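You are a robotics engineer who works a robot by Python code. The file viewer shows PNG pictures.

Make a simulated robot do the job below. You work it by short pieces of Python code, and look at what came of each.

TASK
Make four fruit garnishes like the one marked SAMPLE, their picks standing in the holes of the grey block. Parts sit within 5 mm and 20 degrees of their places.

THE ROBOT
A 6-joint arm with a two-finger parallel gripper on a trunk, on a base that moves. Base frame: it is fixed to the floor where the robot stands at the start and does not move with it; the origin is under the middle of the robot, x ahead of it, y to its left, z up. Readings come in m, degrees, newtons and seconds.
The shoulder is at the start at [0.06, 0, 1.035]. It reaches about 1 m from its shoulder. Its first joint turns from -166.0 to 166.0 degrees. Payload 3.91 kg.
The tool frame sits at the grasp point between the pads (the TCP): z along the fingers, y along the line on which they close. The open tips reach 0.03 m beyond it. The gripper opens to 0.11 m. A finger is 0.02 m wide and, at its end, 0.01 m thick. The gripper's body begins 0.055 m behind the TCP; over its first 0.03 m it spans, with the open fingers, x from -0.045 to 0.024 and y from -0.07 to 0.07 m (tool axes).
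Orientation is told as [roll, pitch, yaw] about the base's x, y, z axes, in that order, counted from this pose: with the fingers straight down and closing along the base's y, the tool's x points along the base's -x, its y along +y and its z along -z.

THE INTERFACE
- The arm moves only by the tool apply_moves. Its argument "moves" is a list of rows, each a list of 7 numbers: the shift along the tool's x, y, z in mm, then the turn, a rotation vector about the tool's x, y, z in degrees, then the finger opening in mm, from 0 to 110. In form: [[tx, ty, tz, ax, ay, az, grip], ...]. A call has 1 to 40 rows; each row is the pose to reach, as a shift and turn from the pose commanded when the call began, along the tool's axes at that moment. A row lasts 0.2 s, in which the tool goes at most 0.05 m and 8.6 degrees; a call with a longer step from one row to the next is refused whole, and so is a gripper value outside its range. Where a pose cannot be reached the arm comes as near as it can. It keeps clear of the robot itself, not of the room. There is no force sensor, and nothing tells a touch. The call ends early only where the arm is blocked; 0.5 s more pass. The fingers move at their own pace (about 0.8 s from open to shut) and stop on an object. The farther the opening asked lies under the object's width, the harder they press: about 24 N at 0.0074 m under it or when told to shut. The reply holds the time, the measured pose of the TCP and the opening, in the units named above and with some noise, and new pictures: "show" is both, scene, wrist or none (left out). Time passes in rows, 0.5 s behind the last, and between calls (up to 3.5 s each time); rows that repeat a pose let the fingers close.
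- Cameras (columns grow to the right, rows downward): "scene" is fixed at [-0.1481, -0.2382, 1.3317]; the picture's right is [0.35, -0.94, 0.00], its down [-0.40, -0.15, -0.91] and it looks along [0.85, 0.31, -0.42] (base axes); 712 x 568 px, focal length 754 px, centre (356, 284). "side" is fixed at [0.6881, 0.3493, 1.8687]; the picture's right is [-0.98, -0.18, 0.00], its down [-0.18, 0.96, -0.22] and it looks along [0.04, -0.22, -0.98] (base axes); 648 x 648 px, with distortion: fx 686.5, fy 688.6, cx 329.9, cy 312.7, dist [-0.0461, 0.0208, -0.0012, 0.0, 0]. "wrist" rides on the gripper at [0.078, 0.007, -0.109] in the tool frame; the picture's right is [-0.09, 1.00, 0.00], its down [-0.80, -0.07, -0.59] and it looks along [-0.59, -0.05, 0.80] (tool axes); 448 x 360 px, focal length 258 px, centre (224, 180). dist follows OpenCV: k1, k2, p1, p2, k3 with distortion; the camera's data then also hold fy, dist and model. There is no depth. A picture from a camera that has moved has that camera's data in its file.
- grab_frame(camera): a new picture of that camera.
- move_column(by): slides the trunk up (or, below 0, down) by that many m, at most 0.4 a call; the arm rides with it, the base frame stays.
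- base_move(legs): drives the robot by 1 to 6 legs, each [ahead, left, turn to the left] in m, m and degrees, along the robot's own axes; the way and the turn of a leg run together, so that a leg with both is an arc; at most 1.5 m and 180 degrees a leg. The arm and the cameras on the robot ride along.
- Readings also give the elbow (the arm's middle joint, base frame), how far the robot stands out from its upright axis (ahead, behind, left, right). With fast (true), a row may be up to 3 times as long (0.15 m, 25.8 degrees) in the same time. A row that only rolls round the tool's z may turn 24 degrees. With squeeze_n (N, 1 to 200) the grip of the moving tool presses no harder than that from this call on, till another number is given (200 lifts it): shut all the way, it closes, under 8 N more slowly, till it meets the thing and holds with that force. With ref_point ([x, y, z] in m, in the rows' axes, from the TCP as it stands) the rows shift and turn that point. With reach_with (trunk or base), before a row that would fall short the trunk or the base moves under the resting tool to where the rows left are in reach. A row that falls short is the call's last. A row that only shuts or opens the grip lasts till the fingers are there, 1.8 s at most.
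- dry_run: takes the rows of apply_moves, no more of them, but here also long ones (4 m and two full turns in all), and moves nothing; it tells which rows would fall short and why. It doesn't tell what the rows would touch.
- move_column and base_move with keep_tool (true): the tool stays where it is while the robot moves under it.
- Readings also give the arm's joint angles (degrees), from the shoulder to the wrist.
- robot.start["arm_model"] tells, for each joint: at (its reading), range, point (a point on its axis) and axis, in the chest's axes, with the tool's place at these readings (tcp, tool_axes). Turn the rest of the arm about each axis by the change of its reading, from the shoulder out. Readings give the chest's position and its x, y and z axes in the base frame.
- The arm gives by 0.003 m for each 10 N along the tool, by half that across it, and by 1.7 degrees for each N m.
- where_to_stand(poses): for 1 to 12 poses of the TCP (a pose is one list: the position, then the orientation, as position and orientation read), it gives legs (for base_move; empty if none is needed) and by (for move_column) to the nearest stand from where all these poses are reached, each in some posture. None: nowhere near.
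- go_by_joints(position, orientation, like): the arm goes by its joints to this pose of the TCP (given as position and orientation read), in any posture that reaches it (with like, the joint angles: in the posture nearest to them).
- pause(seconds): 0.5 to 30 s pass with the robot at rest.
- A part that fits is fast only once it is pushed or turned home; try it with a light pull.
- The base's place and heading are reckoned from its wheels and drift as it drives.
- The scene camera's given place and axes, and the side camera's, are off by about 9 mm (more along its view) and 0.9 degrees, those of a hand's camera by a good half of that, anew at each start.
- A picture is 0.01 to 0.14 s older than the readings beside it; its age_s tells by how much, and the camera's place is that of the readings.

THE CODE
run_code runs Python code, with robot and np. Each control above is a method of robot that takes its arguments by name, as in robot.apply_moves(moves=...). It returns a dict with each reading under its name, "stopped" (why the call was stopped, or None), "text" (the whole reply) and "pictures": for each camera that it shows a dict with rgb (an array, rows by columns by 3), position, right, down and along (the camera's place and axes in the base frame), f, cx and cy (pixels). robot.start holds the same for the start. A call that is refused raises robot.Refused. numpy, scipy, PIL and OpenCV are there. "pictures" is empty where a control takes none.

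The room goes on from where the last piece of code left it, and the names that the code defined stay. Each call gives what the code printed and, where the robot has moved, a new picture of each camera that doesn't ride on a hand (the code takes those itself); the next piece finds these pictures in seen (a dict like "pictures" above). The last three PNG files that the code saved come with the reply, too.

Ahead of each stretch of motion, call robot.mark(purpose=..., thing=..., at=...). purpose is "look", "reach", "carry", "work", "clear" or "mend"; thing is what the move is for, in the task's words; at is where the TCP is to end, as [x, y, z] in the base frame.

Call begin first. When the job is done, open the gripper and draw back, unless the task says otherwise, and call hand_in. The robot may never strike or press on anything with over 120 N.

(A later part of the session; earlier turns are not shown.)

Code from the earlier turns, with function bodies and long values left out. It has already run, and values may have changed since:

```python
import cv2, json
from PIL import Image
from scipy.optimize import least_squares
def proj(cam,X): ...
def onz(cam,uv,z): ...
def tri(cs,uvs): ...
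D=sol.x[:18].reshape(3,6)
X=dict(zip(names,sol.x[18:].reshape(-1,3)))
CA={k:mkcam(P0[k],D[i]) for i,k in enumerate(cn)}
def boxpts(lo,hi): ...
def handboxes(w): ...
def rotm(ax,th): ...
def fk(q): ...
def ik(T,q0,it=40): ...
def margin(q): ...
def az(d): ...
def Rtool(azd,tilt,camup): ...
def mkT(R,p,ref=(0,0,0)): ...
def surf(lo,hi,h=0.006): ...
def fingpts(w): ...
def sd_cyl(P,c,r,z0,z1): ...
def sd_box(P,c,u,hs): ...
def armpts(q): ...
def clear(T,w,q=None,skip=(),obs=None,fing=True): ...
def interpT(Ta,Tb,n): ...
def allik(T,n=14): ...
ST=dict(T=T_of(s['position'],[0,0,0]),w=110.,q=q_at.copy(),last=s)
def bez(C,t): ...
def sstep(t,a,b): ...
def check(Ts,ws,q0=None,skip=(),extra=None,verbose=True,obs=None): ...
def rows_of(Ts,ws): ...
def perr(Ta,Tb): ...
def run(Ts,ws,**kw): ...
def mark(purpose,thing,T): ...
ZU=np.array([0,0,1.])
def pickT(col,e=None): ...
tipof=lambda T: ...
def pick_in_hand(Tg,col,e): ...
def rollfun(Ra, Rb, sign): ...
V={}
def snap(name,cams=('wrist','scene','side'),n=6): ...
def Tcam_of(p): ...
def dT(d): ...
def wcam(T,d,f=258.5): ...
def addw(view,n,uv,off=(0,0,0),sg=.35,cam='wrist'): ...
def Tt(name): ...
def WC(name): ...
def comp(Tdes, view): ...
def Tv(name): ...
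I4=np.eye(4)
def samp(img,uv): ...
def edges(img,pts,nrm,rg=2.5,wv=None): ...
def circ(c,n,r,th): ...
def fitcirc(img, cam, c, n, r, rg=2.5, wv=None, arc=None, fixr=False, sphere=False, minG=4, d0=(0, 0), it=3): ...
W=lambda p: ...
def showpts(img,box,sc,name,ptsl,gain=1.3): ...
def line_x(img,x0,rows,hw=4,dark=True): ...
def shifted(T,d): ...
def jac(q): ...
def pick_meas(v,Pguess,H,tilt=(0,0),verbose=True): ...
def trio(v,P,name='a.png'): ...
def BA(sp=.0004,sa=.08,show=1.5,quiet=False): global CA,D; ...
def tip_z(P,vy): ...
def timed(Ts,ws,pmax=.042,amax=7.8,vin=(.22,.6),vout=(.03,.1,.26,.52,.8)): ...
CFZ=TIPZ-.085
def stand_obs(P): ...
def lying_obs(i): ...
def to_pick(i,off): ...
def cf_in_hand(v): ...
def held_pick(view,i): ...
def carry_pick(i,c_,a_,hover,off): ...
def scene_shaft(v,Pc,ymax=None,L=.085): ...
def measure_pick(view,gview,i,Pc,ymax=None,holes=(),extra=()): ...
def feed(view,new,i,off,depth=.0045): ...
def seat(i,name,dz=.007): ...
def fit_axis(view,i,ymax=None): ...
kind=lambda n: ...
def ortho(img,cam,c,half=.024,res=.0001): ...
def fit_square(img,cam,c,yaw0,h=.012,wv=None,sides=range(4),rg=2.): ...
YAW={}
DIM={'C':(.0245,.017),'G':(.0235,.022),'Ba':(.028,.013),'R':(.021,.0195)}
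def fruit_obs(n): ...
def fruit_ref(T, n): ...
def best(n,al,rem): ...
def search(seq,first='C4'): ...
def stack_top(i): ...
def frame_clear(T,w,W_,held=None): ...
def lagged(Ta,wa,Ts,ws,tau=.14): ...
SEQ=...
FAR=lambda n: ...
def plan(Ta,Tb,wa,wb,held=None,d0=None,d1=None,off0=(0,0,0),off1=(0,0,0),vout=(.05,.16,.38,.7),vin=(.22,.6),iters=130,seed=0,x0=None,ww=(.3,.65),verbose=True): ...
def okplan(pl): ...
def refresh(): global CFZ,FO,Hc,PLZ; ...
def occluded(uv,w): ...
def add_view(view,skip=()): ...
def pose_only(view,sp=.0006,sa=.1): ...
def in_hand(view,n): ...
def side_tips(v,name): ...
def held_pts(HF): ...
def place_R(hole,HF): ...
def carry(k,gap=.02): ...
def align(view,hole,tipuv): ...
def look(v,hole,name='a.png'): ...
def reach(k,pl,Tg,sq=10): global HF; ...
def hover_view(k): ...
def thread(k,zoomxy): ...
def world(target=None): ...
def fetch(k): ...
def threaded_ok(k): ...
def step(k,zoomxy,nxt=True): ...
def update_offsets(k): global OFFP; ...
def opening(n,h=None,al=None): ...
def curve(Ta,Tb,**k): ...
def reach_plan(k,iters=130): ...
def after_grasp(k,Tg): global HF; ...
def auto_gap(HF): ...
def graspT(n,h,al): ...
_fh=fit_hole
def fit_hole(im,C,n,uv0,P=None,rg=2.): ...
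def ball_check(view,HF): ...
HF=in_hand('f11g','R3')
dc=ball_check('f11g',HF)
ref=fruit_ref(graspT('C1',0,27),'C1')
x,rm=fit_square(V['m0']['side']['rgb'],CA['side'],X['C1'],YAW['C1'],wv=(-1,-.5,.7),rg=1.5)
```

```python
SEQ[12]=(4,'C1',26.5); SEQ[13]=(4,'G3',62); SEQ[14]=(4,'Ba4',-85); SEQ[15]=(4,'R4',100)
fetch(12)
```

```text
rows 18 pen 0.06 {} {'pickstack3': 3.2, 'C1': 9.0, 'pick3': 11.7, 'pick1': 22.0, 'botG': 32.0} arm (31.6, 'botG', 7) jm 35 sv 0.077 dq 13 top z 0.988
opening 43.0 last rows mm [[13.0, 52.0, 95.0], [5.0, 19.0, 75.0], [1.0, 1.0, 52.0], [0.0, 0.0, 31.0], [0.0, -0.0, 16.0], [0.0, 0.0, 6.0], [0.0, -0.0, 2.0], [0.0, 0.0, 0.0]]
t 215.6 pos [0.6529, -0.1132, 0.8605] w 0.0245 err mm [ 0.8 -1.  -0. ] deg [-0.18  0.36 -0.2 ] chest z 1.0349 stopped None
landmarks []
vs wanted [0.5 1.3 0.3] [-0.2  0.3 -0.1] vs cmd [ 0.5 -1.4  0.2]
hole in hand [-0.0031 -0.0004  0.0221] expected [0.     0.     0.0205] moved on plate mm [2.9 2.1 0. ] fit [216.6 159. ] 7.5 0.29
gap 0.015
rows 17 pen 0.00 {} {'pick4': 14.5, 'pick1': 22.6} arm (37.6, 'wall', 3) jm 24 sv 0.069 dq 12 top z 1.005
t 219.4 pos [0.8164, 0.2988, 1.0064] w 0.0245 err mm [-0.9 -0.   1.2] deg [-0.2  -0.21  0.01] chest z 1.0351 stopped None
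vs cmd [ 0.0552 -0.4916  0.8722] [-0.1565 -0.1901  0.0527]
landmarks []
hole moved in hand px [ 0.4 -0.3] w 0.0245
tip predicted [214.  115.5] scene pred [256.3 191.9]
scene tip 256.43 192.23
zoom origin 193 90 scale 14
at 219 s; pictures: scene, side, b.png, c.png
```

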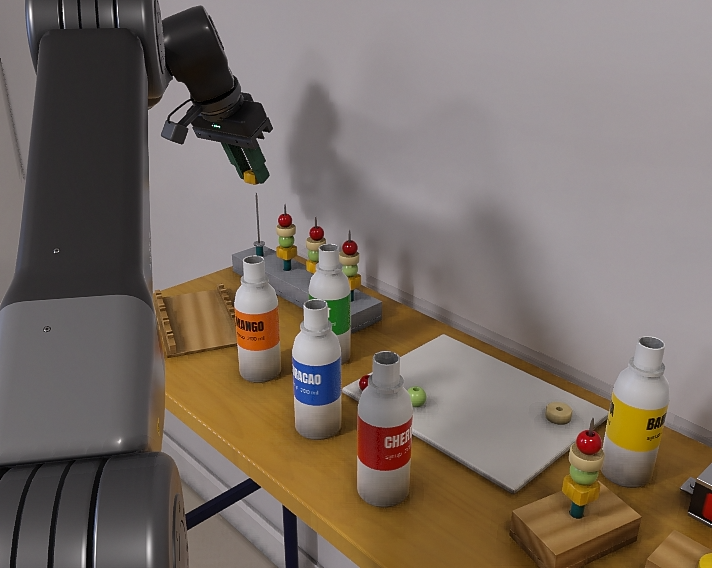

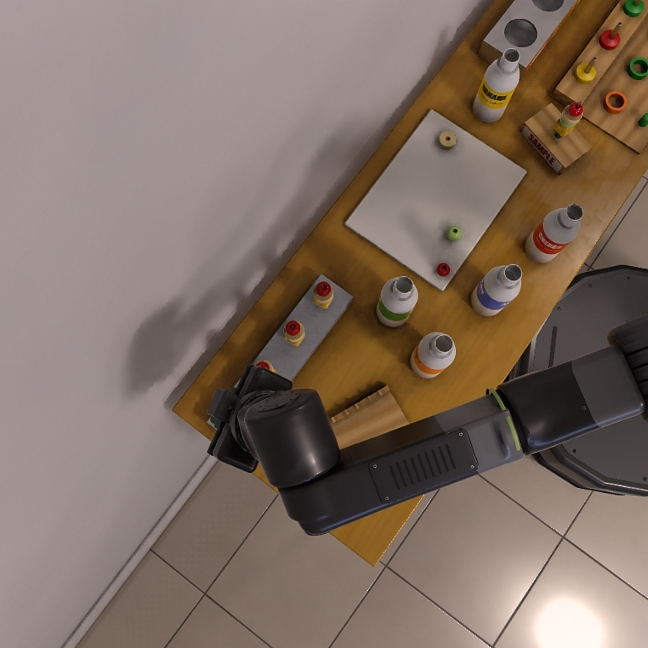

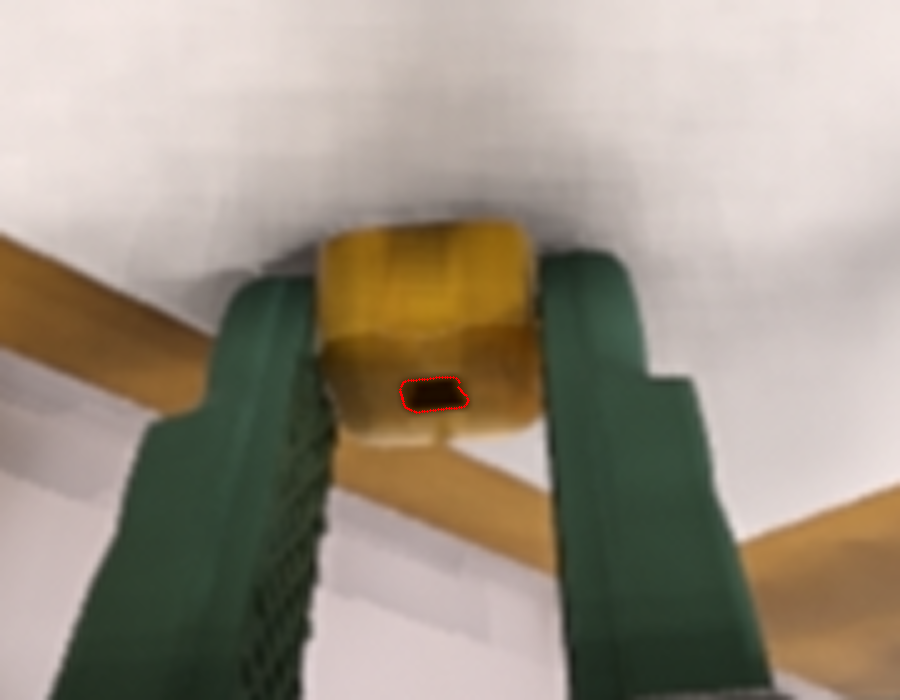

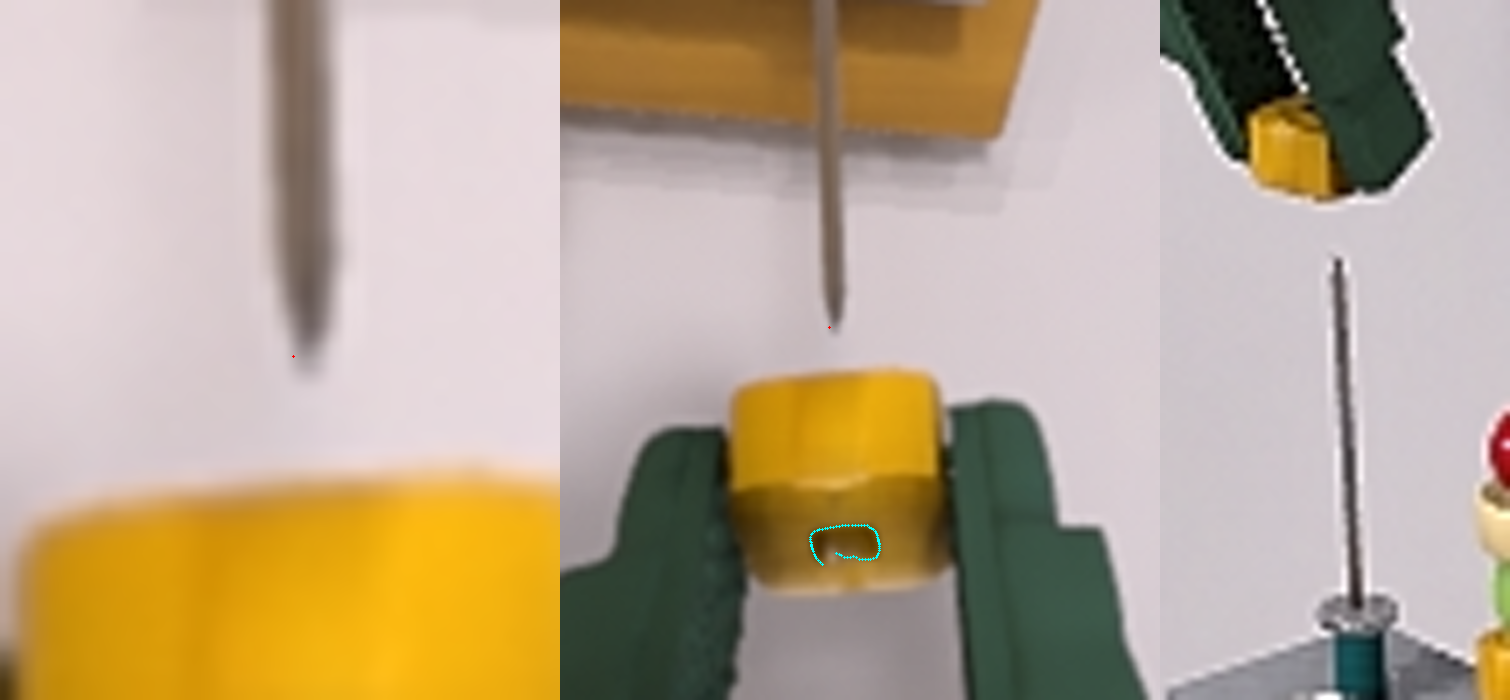

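```python
bias=np.array([Tt(f'f{k}g')[:3,3]-Tv(f'f{k}g')[:3,3] for k in range(12)]); print('plate bias mm',(bias.mean(0)*1000).round(2),(bias.std(0)*1000).round(2)); BIASP=bias.mean(0)
def in_hand2(view,n,uv):
    # best place of the hand from the readings' known bias, the fruit's place on the plate and the hole's picture
    T0_=Tv(view); T0_[:3,3]+=BIASP; WT=wcam(I4,D[2]); yv=T0_[:3,1]
    def res(x):
        T=shifted(T0_,x[:3]); P=X[n]+yv*x[3]+x[4:7]; Pt=(P-T[:3,3])@T[:3,:3]
        return np.r_[(proj(WT,Pt)-uv)/.3,x[:3]/.0005,x[4:7]/np.array([.0004,.0004,.0002]),Pt[1]/.0002]
    so=least_squares(res,np.zeros(7),x_scale=.001); T=shifted(T0_,so.x[:3]); top=(X[n]+yv*so.x[3]+so.x[4:7]-T[:3,3])@T[:3,:3]; up=T[:3,:3].T@ZU
    print('in hand refit',top,'shift',(so.x*1000).round(1)); return dict(n=n,top=top,up=up,bot=top-up*DIM[kind(n)][1],uv=uv,pts=uv[None])
old_top=HF['top'].copy(); HF=in_hand2('f12g','C1',HF['uv']); print('change mm',((HF['top']-old_top)*1000).round(1))
def scene_overlay(view,HF,hole,name='a.png'):
    v=V[view]; T=Tt(view); Wp=lambda p:p@T[:3,:3].T+T[:3,3]; n=HF['n']; w,h=DIM[kind(n)]; up=HF['up']; th=np.linspace(0,6.283,80)
    if kind(n)=='C':
        ey=np.array([0,1.,0]); ex=np.cross(ey,up); sq=np.c_[np.sign(np.cos(th))*np.abs(np.cos(th))**.3,np.sign(np.sin(th))*np.abs(np.sin(th))**.3]*.012
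        P=Wp(np.vstack([HF['bot']+up*z+sq[:,:1]*ex+sq[:,1:]*ey for z in (0,h)]))
    elif kind(n)=='Ba': P=Wp(np.vstack([circ(HF['bot']+up*z,up,w/2,th) for z in (0,h)]))
    else:
        c=Wp(HF['bot']+up*h/2); vv=c-CA['scene']['t']; P=circ(c,vv/np.linalg.norm(vv),w/2,th)
    F=np.array([[x,y,z] for x in (-.01,.01) for y in (-v['w']/2-.008,-v['w']/2,v['w']/2,v['w']/2+.008) for z in (.03,)])
    u=proj(CA['scene'],Wp(HF['bot'])).astype(int)
    return showpts(v['scene']['rgb'],(u[0]-22,u[1]-26,u[0]+22,u[1]+18),20,name,[proj(CA['scene'],P),proj(CA['scene'],Wp(F))],1.3)
scene_overlay('f12a',HF,4)
x0,y0=V['f12a']['zo']; tip,bot=align('f12a',4,(x0+311/14,y0+372/14)); print('tip in scene',proj(CA['scene'],tip),'seen',V['f12a']['stip'])
```

```text
plate bias mm [-0.68 -0.82  0.07] [0.77 0.37 0.41]
in hand refit [-0.0019 -0.0001  0.0205] shift [-0.4 -0.2 -0.9  0.4  0.3  0.1  0.1]
change mm [ 1.2  0.3 -1.7]
tip - hole axis mm [1.3 0.4] tip - fruit mm [  2.7  -1.  -16.2]
tip in scene [256.4098 191.6047] seen (np.float64(256.429218596304), np.float64(192.2327631354332))
at 219 s; pictures: a.png
```

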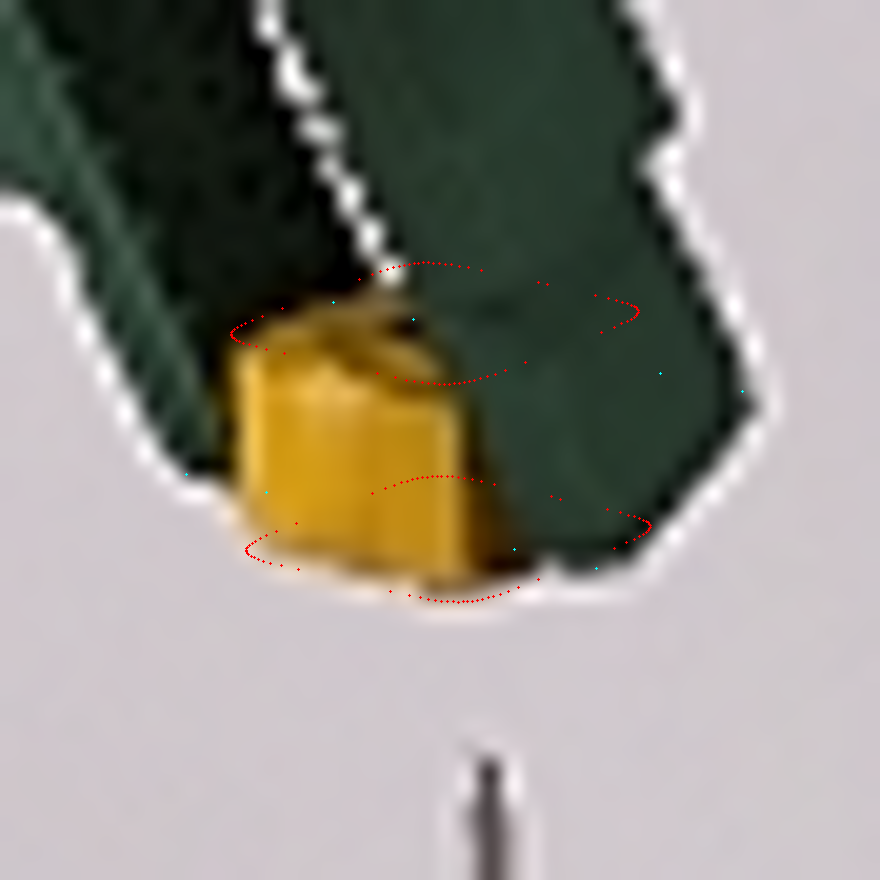

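```python
def fetch(k):
    global HF
    pl,Tg=reach_plan(k,160); A_=reach(k,pl,Tg); Image.fromarray(A_).save('b.png')
    n=SEQ[k][1]; assert abs(ST['last']['width']-DIM[kind(n)][0])<.0022,'width'
    pts=HF['pts']; HF=in_hand2(f'f{k}g',n,HF['uv']); HF['pts']=pts
    if kind(n) in 'GR': HF['dc']=ball_check(f'f{k}g',HF)
    assert abs(HF['top'][1])<.0012 and abs(HF['top'][0])<.009,'in hand'
    g=auto_gap(HF); print('gap',round(g,3)); carry(k,g); B_=hover_view(k); C_=scene_overlay(f'f{k}a',HF,SEQ[k][0],None)
    Image.fromarray(np.hstack([B_[:,:1160],cv2.resize(C_,(700,700),interpolation=cv2.INTER_AREA)])).save('c.png')
step(12,(311,370))
```

```text
offsets plate [ 0.5 -1.4  0.2] block [ 0.1 -0.5  0.9] -> next [-0.1 -2.6  0.4]
tip - hole axis mm [1.1 0.4] tip - fruit mm [  2.6  -0.9 -16.2]
t 222.5 pos [0.8182, 0.2958, 0.9147] w 0.0334 err mm [-0.7 -1.9  0.3] deg [-0.01 -0.15 -0.  ] chest z 1.0351 stopped None
colour at seat [187. 137.  12.] True
rows 22 pen 0.00 {} {'pickstack4': 3.9, 'G3': 8.7, 'pick4': 13.1, 'pick3': 19.3, 'pickstack3': 22.6, 'botR': 32.4} arm (29.4, 'botG', 9) jm 31 sv 0.077 dq 14 top z 1.014
opening 41.0 last rows mm [[9.0, 14.0, 121.0], [2.0, 3.0, 83.0], [0.0, 0.0, 53.0], [0.0, 0.0, 31.0], [0.0, 0.0, 16.0], [0.0, 0.0, 6.0], [0.0, 0.0, 2.0], [0.0, 0.0, 0.0]]
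t 229.4 pos [0.5518, -0.0541, 0.8593] w 0.0227 err mm [-0.  -1.6 -0.7] deg [-0.14  0.17  0.35] chest z 1.0351 stopped None
landmarks []
vs wanted [ 1.4  1.4 -1.4] [-0.2  0.2  0.3] vs cmd [ 1.3 -1.3 -1. ]
hole in hand [-0.005  -0.0006  0.0157] expected [-0.0022  0.      0.0142] moved on plate mm [2.4 2.3 0. ] fit [216.4 168. ] 7.4 0.13
in hand refit [-0.0039 -0.0002  0.0142] shift [-0.1 -0.3 -0.8 -0.5  0.1  0.2  0.1]
ball d 22.1 centre minus below-hole mm (tool) [-1.01  0.19  0.51]
gap 0.014
rows 20 pen 0.00 {} {'pick4': 14.0, 'botR': 32.5} arm (30.9, 'botG', 7) jm 23 sv 0.068 dq 16 top z 1.021
t 234.2 pos [0.8219, 0.2984, 1.0022] w 0.0227 err mm [ 0.6 -0.3  0.4] deg [0.06 0.18 0.05] chest z 1.0349 stopped None
vs cmd [1.4841 0.3163 0.0089] [0.0387 0.1352 0.041 ]
landmarks []
hole moved in hand px [ 1.2 -0.4] w 0.0227
tip predicted [211.2 117. ] scene pred [256.3 191.6]
scene tip 256.1 184.91
zoom origin 191 91 scale 14
at 234 s; pictures: scene, side, a.png, b.png, c.png
```

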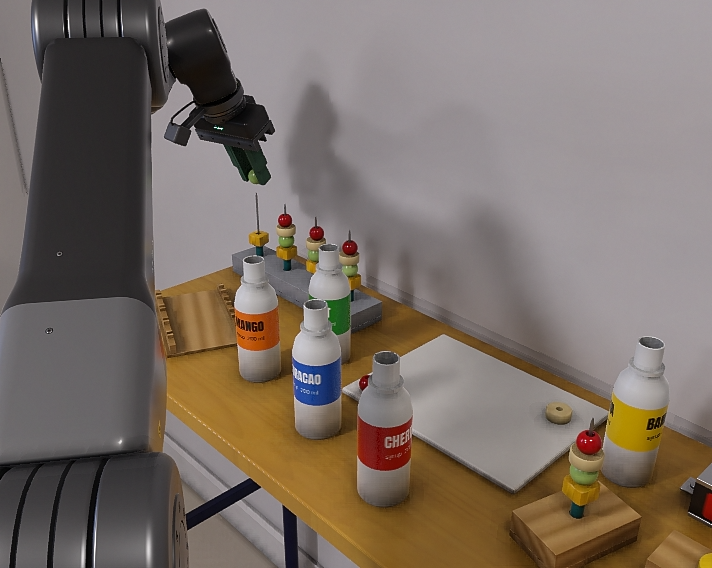

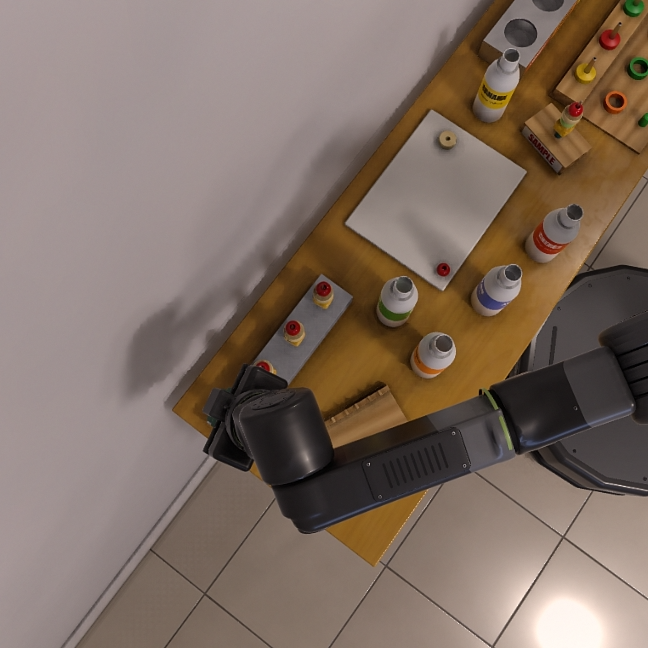

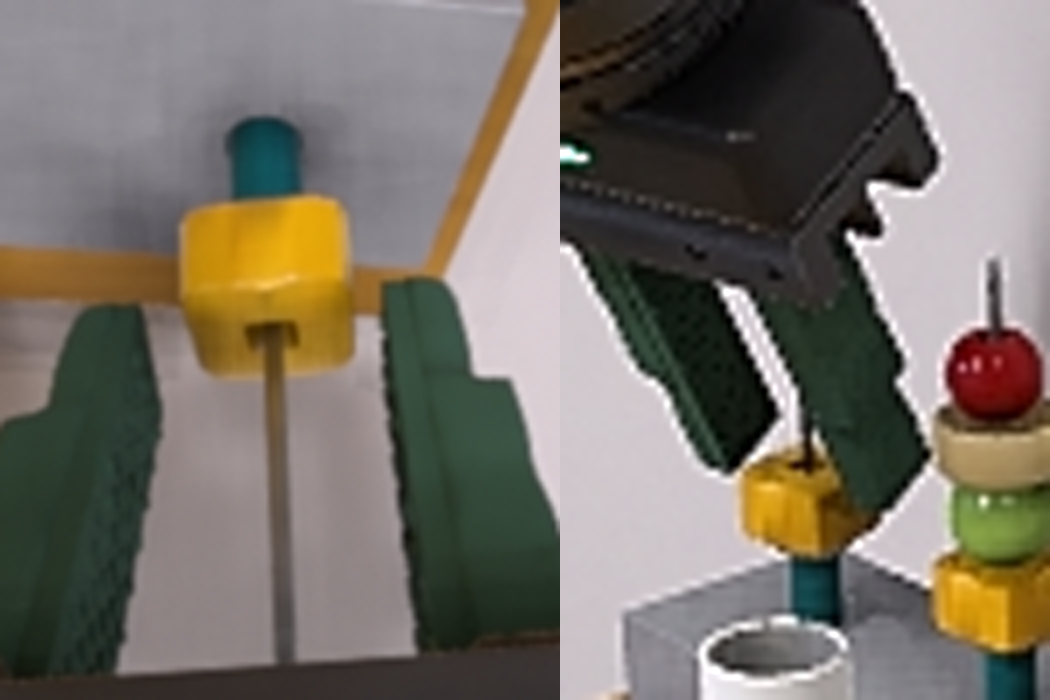

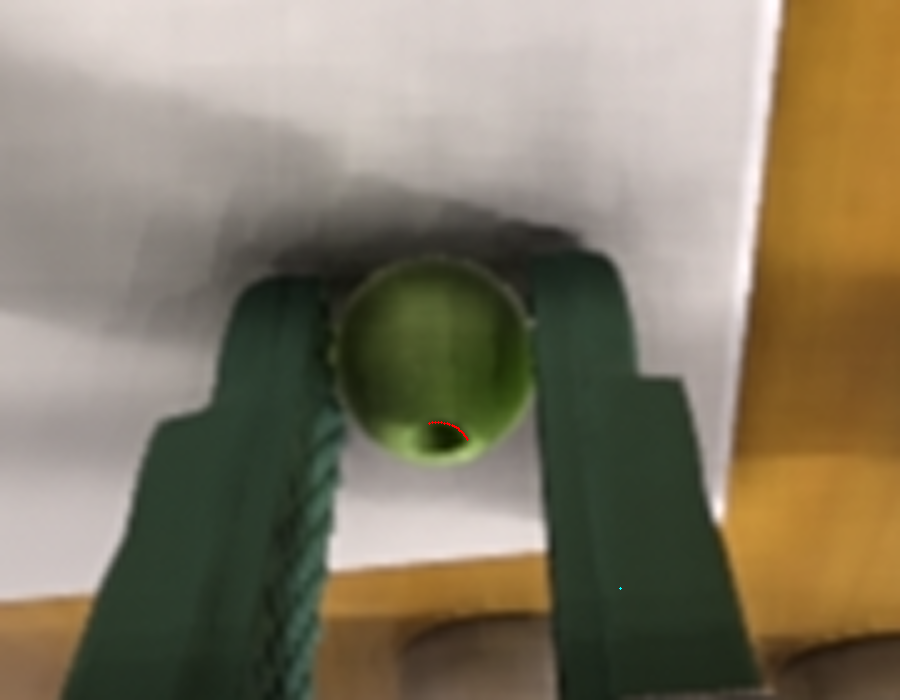

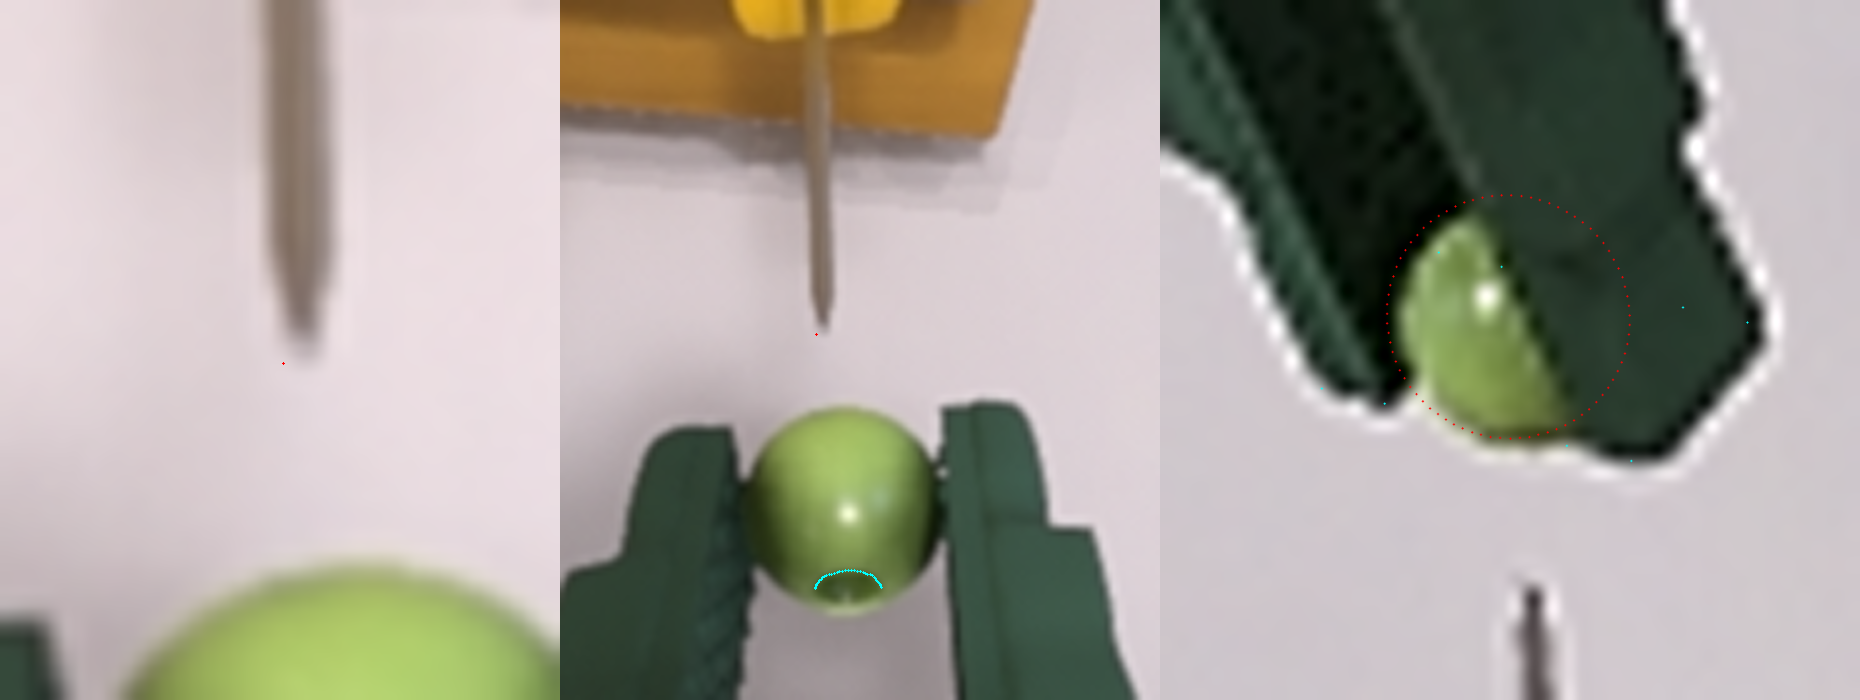

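```python
def ball_tri(k,zoomxy,stip):
    global HF
    hole,n,h=SEQ[k]; vn=f'f{k}a'; v=V[vn]; T=Tt(vn); C=WC(vn); w,hh=DIM[kind(n)]; c=T[:3,:3]@(HF['top']-HF['up']*hh/2)+T[:3,3]; red=kind(n)=='R'
    fw=fitcirc(v['wrist']['rgb'],C,c,ZU,w/2,sphere=True,wv=(0,.5,.5) if red else (0,0,1),rg=3,arc=[(215,325),(35,65),(115,145)])
    fs=fitcirc(v['scene']['rgb'],CA['scene'],c,ZU,fw['r']-.0001,sphere=True,rg=1.5,arc=[(70,235)],fixr=True)
    cb=tri([C,CA['scene']],[fw['uv'],fs['uv']]); x0,y0=v['zo']; uv=(x0+zoomxy[0]/14,y0+zoomxy[1]/14); tp=tri([C,CA['scene']],[uv,stip])
    fh=fit_hole(v['wrist']['rgb'],C,n,HF['uv'],cb+ZU*hh*.485,rg=2); top=onz(C,fh['uv'],cb[2]+hh*.485)
    print('ball d %.1f'%(fw['r']*2000),'scene d px',fs['d'].round(2),'tip z',tp[2].round(4),'hole top - centre',((top-cb)*1000).round(1),'tip - centre',((tp-cb)*1000).round(1))
    t2,b2_=align(vn,hole,uv); return tp-cb+ZU*hh/2,t2-b2_,top-cb
d_tri,d_w,lean=ball_tri(13,(302,352),(256.45,192.2)); print(d_tri,d_w)
```

```text
ball d 23.3 scene d px [0.89 0.56] tip z 0.9541 hole top - centre [ 0.2 -0.  10.7] tip - centre [ -2.9  -1.  -24.4]
tip - hole axis mm [0.7 1.5] tip - fruit mm [ -2.   -0.8 -13.3]
[-0.0029 -0.001  -0.0134] [-0.002  -0.0008 -0.0133]
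at 234 s; pictures: none, as the robot has not moved
```

```python
HF['bot']=HF['bot']+Tt('f13a')[:3,:3].T@np.r_[(d_w-d_tri)[:2]*.65,0]
step(13,(302,352))
```

```text
offsets plate [ 1.3 -1.3 -1. ] block [1.5 0.3 0. ] -> next [ 0.3 -2.5 -0. ]
tip - hole axis mm [0.7 1.5] tip - fruit mm [ -2.6  -0.9 -13.3]
t 236.9 pos [0.8183, 0.2943, 0.9244] w 0.0317 err mm [-0.2 -2.6  0.6] deg [-0.03  0.2   0.1 ] chest z 1.0349 stopped None
colour at seat [140. 162.  90.] True
rows 22 pen 0.00 {} {'pickstack4': 3.4, 'Ba4': 9.0, 'pick4': 11.0, 'pick1': 22.6, 'pick3': 22.7, 'pickstack3': 22.8} arm (34.0, 'botG', 8) jm 31 sv 0.074 dq 6 top z 0.990
opening 46.0 last rows mm [[26.0, 56.0, 87.0], [12.0, 24.0, 71.0], [1.0, 2.0, 53.0], [0.0, 0.0, 32.0], [0.0, 0.0, 16.0], [0.0, 0.0, 6.0], [0.0, 0.0, 2.0], [0.0, 0.0, 0.0]]
t 242.9 pos [0.5888, -0.1952, 0.8609] w 0.0285 err mm [ 0.1 -4.5  0.4] deg [0.28 0.2  0.21] chest z 1.0348 stopped None
landmarks []
vs wanted [-0.  -2.9  0.4] [0.2 0.2 0.2] vs cmd [ 0.3 -5.3  0.4]
hole in hand [0.0029 0.0001 0.0237] expected [0.0036 0.     0.0234] moved on plate mm [-0.1 -0.7  0. ] fit [216.4 148.5] 7.0 0.12
in hand refit [0.0035 0.0001 0.0229] shift [-0.   0.4 -0.5 -0.9  0.  -0.2  0.1]
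gap 0.016
rows 20 pen 0.00 {} {'pick4': 16.3, 'pick1': 22.8} arm (43.6, 'botG', 5) jm 22 sv 0.066 dq 10 top z 1.007
t 247.3 pos [0.8219, 0.2982, 1.0069] w 0.0281 err mm [-1.1 -0.2  0.8] deg [-0.12  0.24 -0.18] chest z 1.0354 stopped None
vs cmd [ 0.1871 -0.4874  0.1188] [-0.1449  0.2031 -0.0824]
landmarks []
hole moved in hand px [-0.2 -0.1] w 0.0281
tip predicted [214.5 109.6] scene pred [255.6 191.6]
scene tip 256.33 192.34
zoom origin 194 84 scale 14
at 247 s; pictures: scene, side, a.png, b.png, c.png
```

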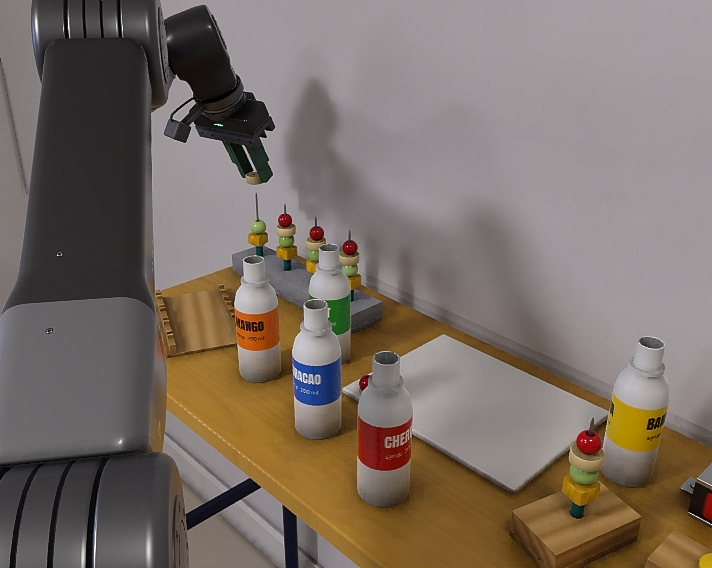

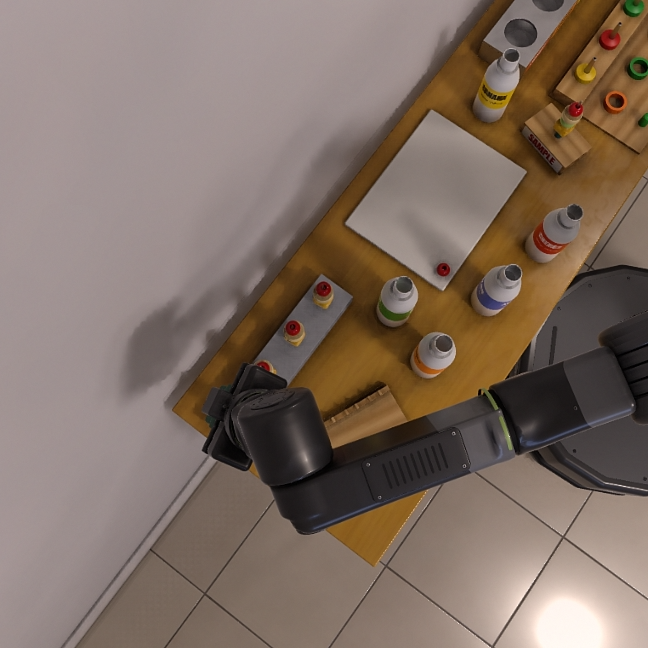

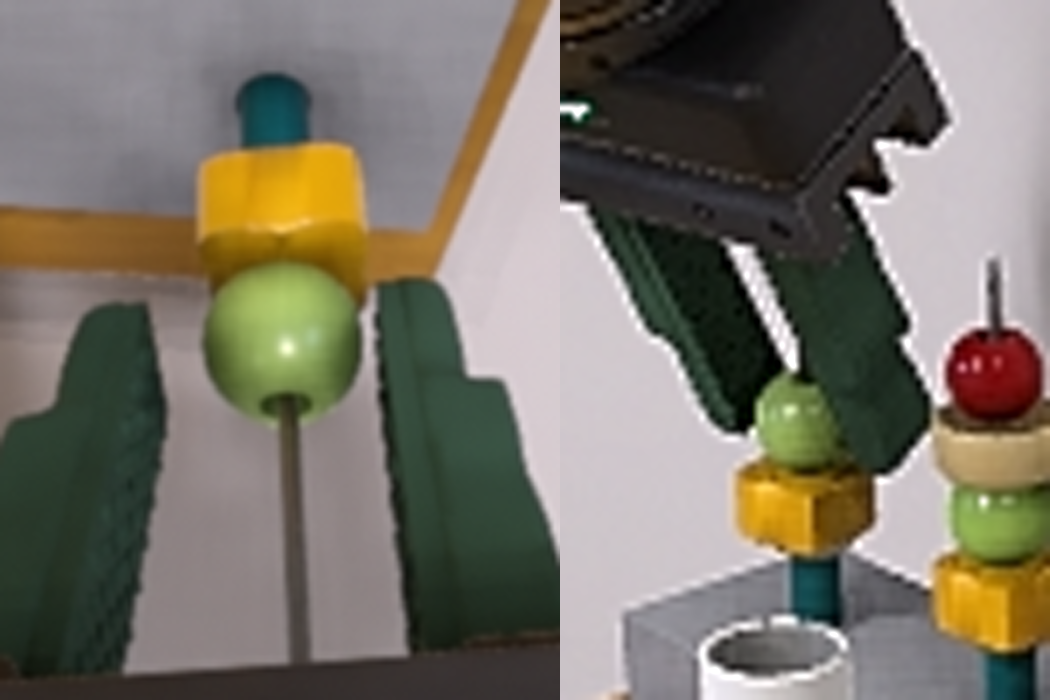

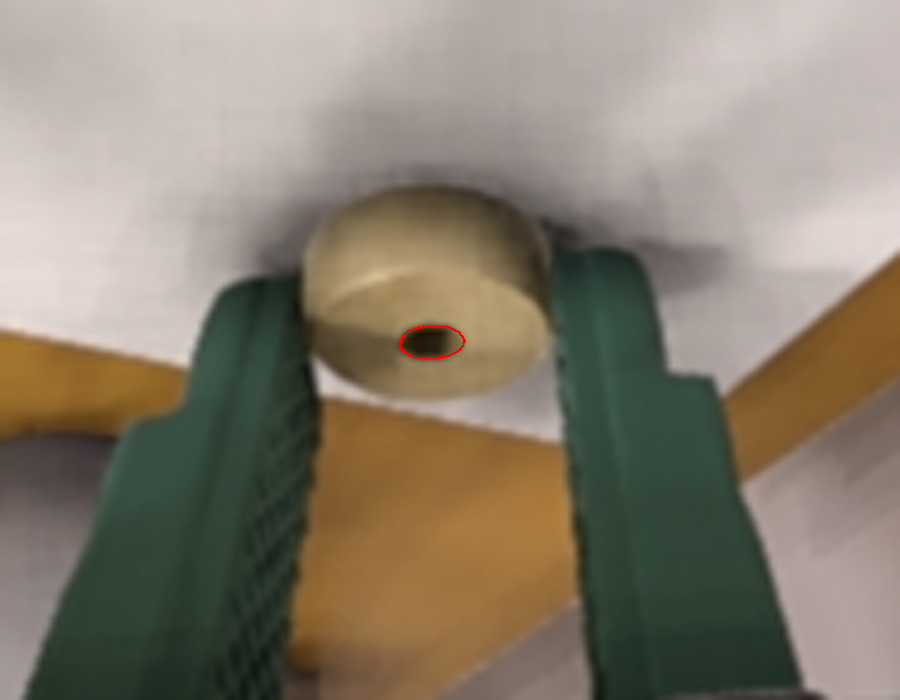

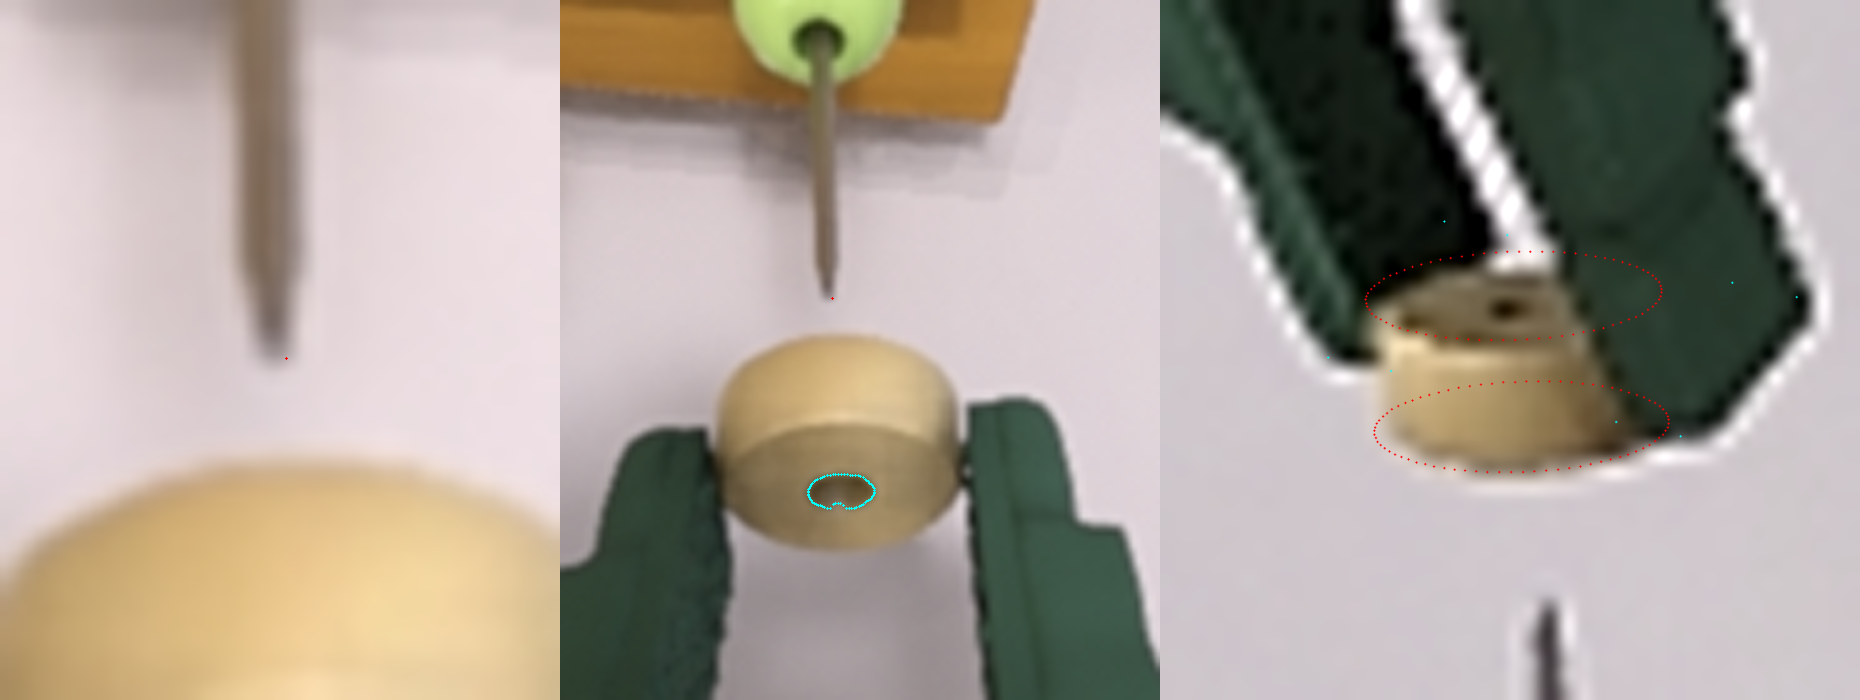

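```python
x0,y0=V['f14a']['zo']; t2,b2_=align('f14a',4,(x0+274/14,y0+357/14)); sr=(t2-b2_)[:2]@[.485,-.875]; print('along scene right mm',sr*1000); assert abs(sr-.0011)<.0011
step(14,(274,357),nxt=False)
OFFP=np.array([.0005,-.002,0.])
fetch(15)
```

```text
tip - hole axis mm [0.4 1. ] tip - fruit mm [ -0.1  -0.9 -15.7]
along scene right mm 0.7458353768361309
offsets plate [ 0.3 -5.3  0.4] block [ 0.2 -0.5  0.1] -> next [ 0.3 -3.1 -0.1]
tip - hole axis mm [0.4 1. ] tip - fruit mm [ -0.1  -0.9 -15.7]
t 249.8 pos [0.8224, 0.2944, 0.9486] w 0.0373 err mm [-0.4 -2.9  0.8] deg [-0.1   0.33 -0.18] chest z 1.0354 stopped None
colour at seat [184. 158. 114.] True
rows 24 pen 10.01 {'botB': 6.7} {'pickstack4': 3.7, 'R4': 9.1, 'pick4': 15.8, 'botB': 24.6} arm (23.3, 'botB', 19) jm 28 sv 0.074 dq 14 top z 1.016
rows 25 pen 8.02 {'botB': 5.3} {'pickstack4': 3.7, 'R4': 9.1, 'pick4': 15.8, 'botB': 24.6, 'botG': 32.8} arm (23.3, 'botB', 20) jm 29 sv 0.075 dq 13 top z 1.050
rows 25 pen 10.59 {'botB': 7.0} {'pickstack4': 3.7, 'R4': 9.1, 'pick4': 15.6, 'botB': 24.6, 'botG': 32.0} arm (23.3, 'botB', 20) jm 28 sv 0.074 dq 13 top z 1.031
opening 39.0 last rows mm [[14.0, 4.0, 117.0], [3.0, 1.0, 85.0], [0.0, 0.0, 54.0], [0.0, 0.0, 32.0], [0.0, 0.0, 16.0], [0.0, 0.0, 6.0], [0.0, 0.0, 2.0], [0.0, 0.0, 0.0]]
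Traceback (most recent call last):
  File "code77", line 5, in <module>
    fetch(15)
    ~~~~~^^^^
  File "code74", line 4, in fetch
    pl,Tg=reach_plan(k,160); A_=reach(k,pl,Tg); Image.fromarray(A_).save('b.png')
                                ~~~~~^^^^^^^^^
  File "code51", line 4, in reach
    hole,n,h=SEQ[k]; okplan(pl); mark('reach',NAME[kind(n)],Tg)
                     ~~~~~~^^^^
  File "code44", line 29, in okplan
    def okplan(pl): assert pl['pen']<2.5 and pl['ck']['jm']>8 and pl['ck']['clear'][0]>12 and pl['ck']['dq']<25, 'plan not good'
                           ^^^^^^^^^^^^^^^^^^^^^^^^^^^^^^^^^^^^^^^^^^^^^^^^^^^^^^^^^^^^^^^^^^^^^^^^^^^^^^^^^^^^
AssertionError: plan not good
at 250 s; pictures: scene, side, a.png
```

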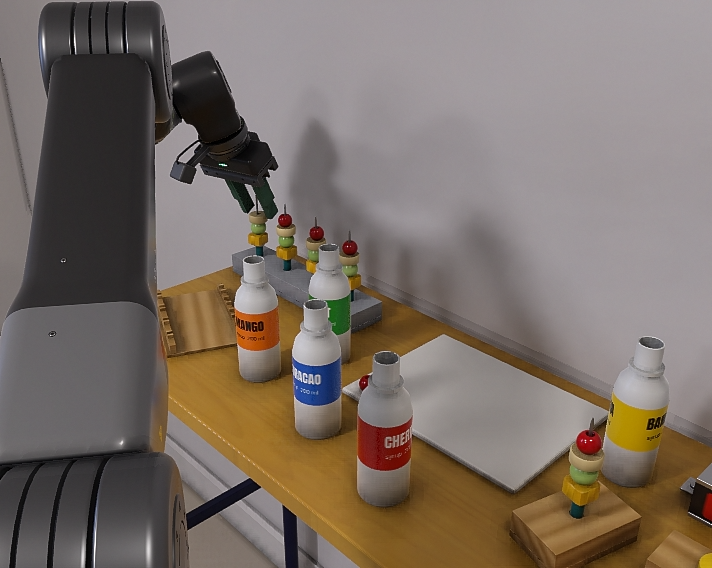

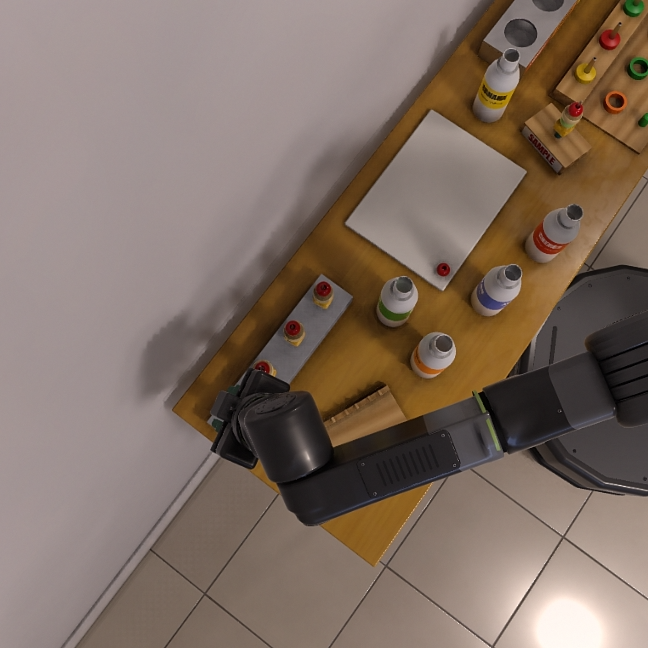

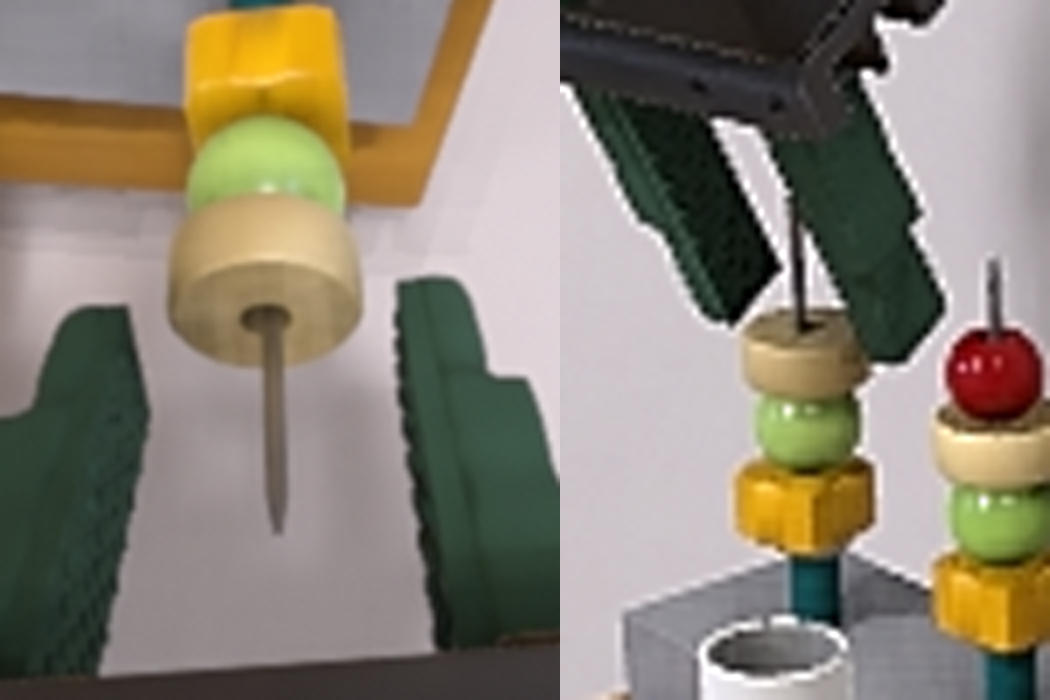

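```python
W_=world(); opts={}
for h in (100,105,110,115,120,125):
    T=graspT('R4',h,27); m={}
    for z in np.arange(0,.16,.01):
        for n_,d in frame_clear(shifted(T,ZU*z),39,W_).items():
            if n_.startswith('bot'): m[n_]=min(m.get(n_,9),d)
    opts[h]=min(m.values()); print(h,{a:round(float(b)*1000) for a,b in m.items() if b<.06})
hb=max(opts,key=lambda h:min(opts[h],.032)-h*1e-5); print(hb); SEQ[15]=(4,'R4',hb)
_FAR=FAR
FAR=lambda n: min(.032,opts[hb]-.002) if n in('botB','botG') else _FAR(n)
fetch(15)
```

```text
100 {'botG': 41, 'botB': 25}
105 {'botG': 40, 'botB': 26}
110 {'botG': 40, 'botB': 27}
115 {'botG': 35, 'botB': 28}
120 {'botG': 30, 'botB': 30}
125 {'botG': 26, 'botB': 32}
120
rows 27 pen 0.00 {} {'pickstack4': 3.7, 'R4': 9.0, 'pick4': 15.8} arm (28.4, 'botG', 25) jm 28 sv 0.074 dq 13 top z 1.016
opening 39.0 last rows mm [[4.0, 5.0, 122.0], [1.0, 1.0, 82.0], [0.0, 0.0, 52.0], [0.0, 0.0, 31.0], [0.0, 0.0, 16.0], [0.0, 0.0, 6.0], [0.0, 0.0, 2.0], [0.0, 0.0, 0.0]]
t 256.9 pos [0.5685, 0.0055, 0.8631] w 0.0207 err mm [-0.7 -3.6  2.7] deg [-0.04  0.08  0.15] chest z 1.034 stopped None
landmarks []
vs wanted [-0.7 -1.   1.6] [-0.1  0.1  0.1] vs cmd [-0.2 -3.   1.6]
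hole in hand [-0.0055  0.0002  0.0223] expected [-0.0017  0.      0.0204] moved on plate mm [-3.4  3.   0. ] fit [218.  162.2] 7.4 0.23
in hand refit [-0.0038  0.0002  0.02  ] shift [ 0.4 -0.7 -1.2  2.4 -0.3  0.4  0.2]
ball d 20.3 centre minus below-hole mm (tool) [-1.25 -0.42  0.63]
gap 0.014
rows 24 pen 0.00 {} {'pick4': 13.6, 'botG': 28.4} arm (28.8, 'botG', 0) jm 24 sv 0.070 dq 12 top z 1.038
t 262.1 pos [0.8181, 0.2963, 1.0036] w 0.0206 err mm [ 0.6 -2.1 -1.1] deg [ 0.05 -0.08 -0.01] chest z 1.0346 stopped None
vs cmd [ 0.638  -2.4543 -1.674 ] [ 0.0351 -0.0341 -0.012 ]
landmarks []
hole moved in hand px [-1.  -0.7] w 0.0206
tip predicted [218.7 117.6] scene pred [255.8 191.7]
scene tip 256.32 192.29
zoom origin 198 92 scale 14
at 262 s; pictures: scene, side, b.png, c.png
```

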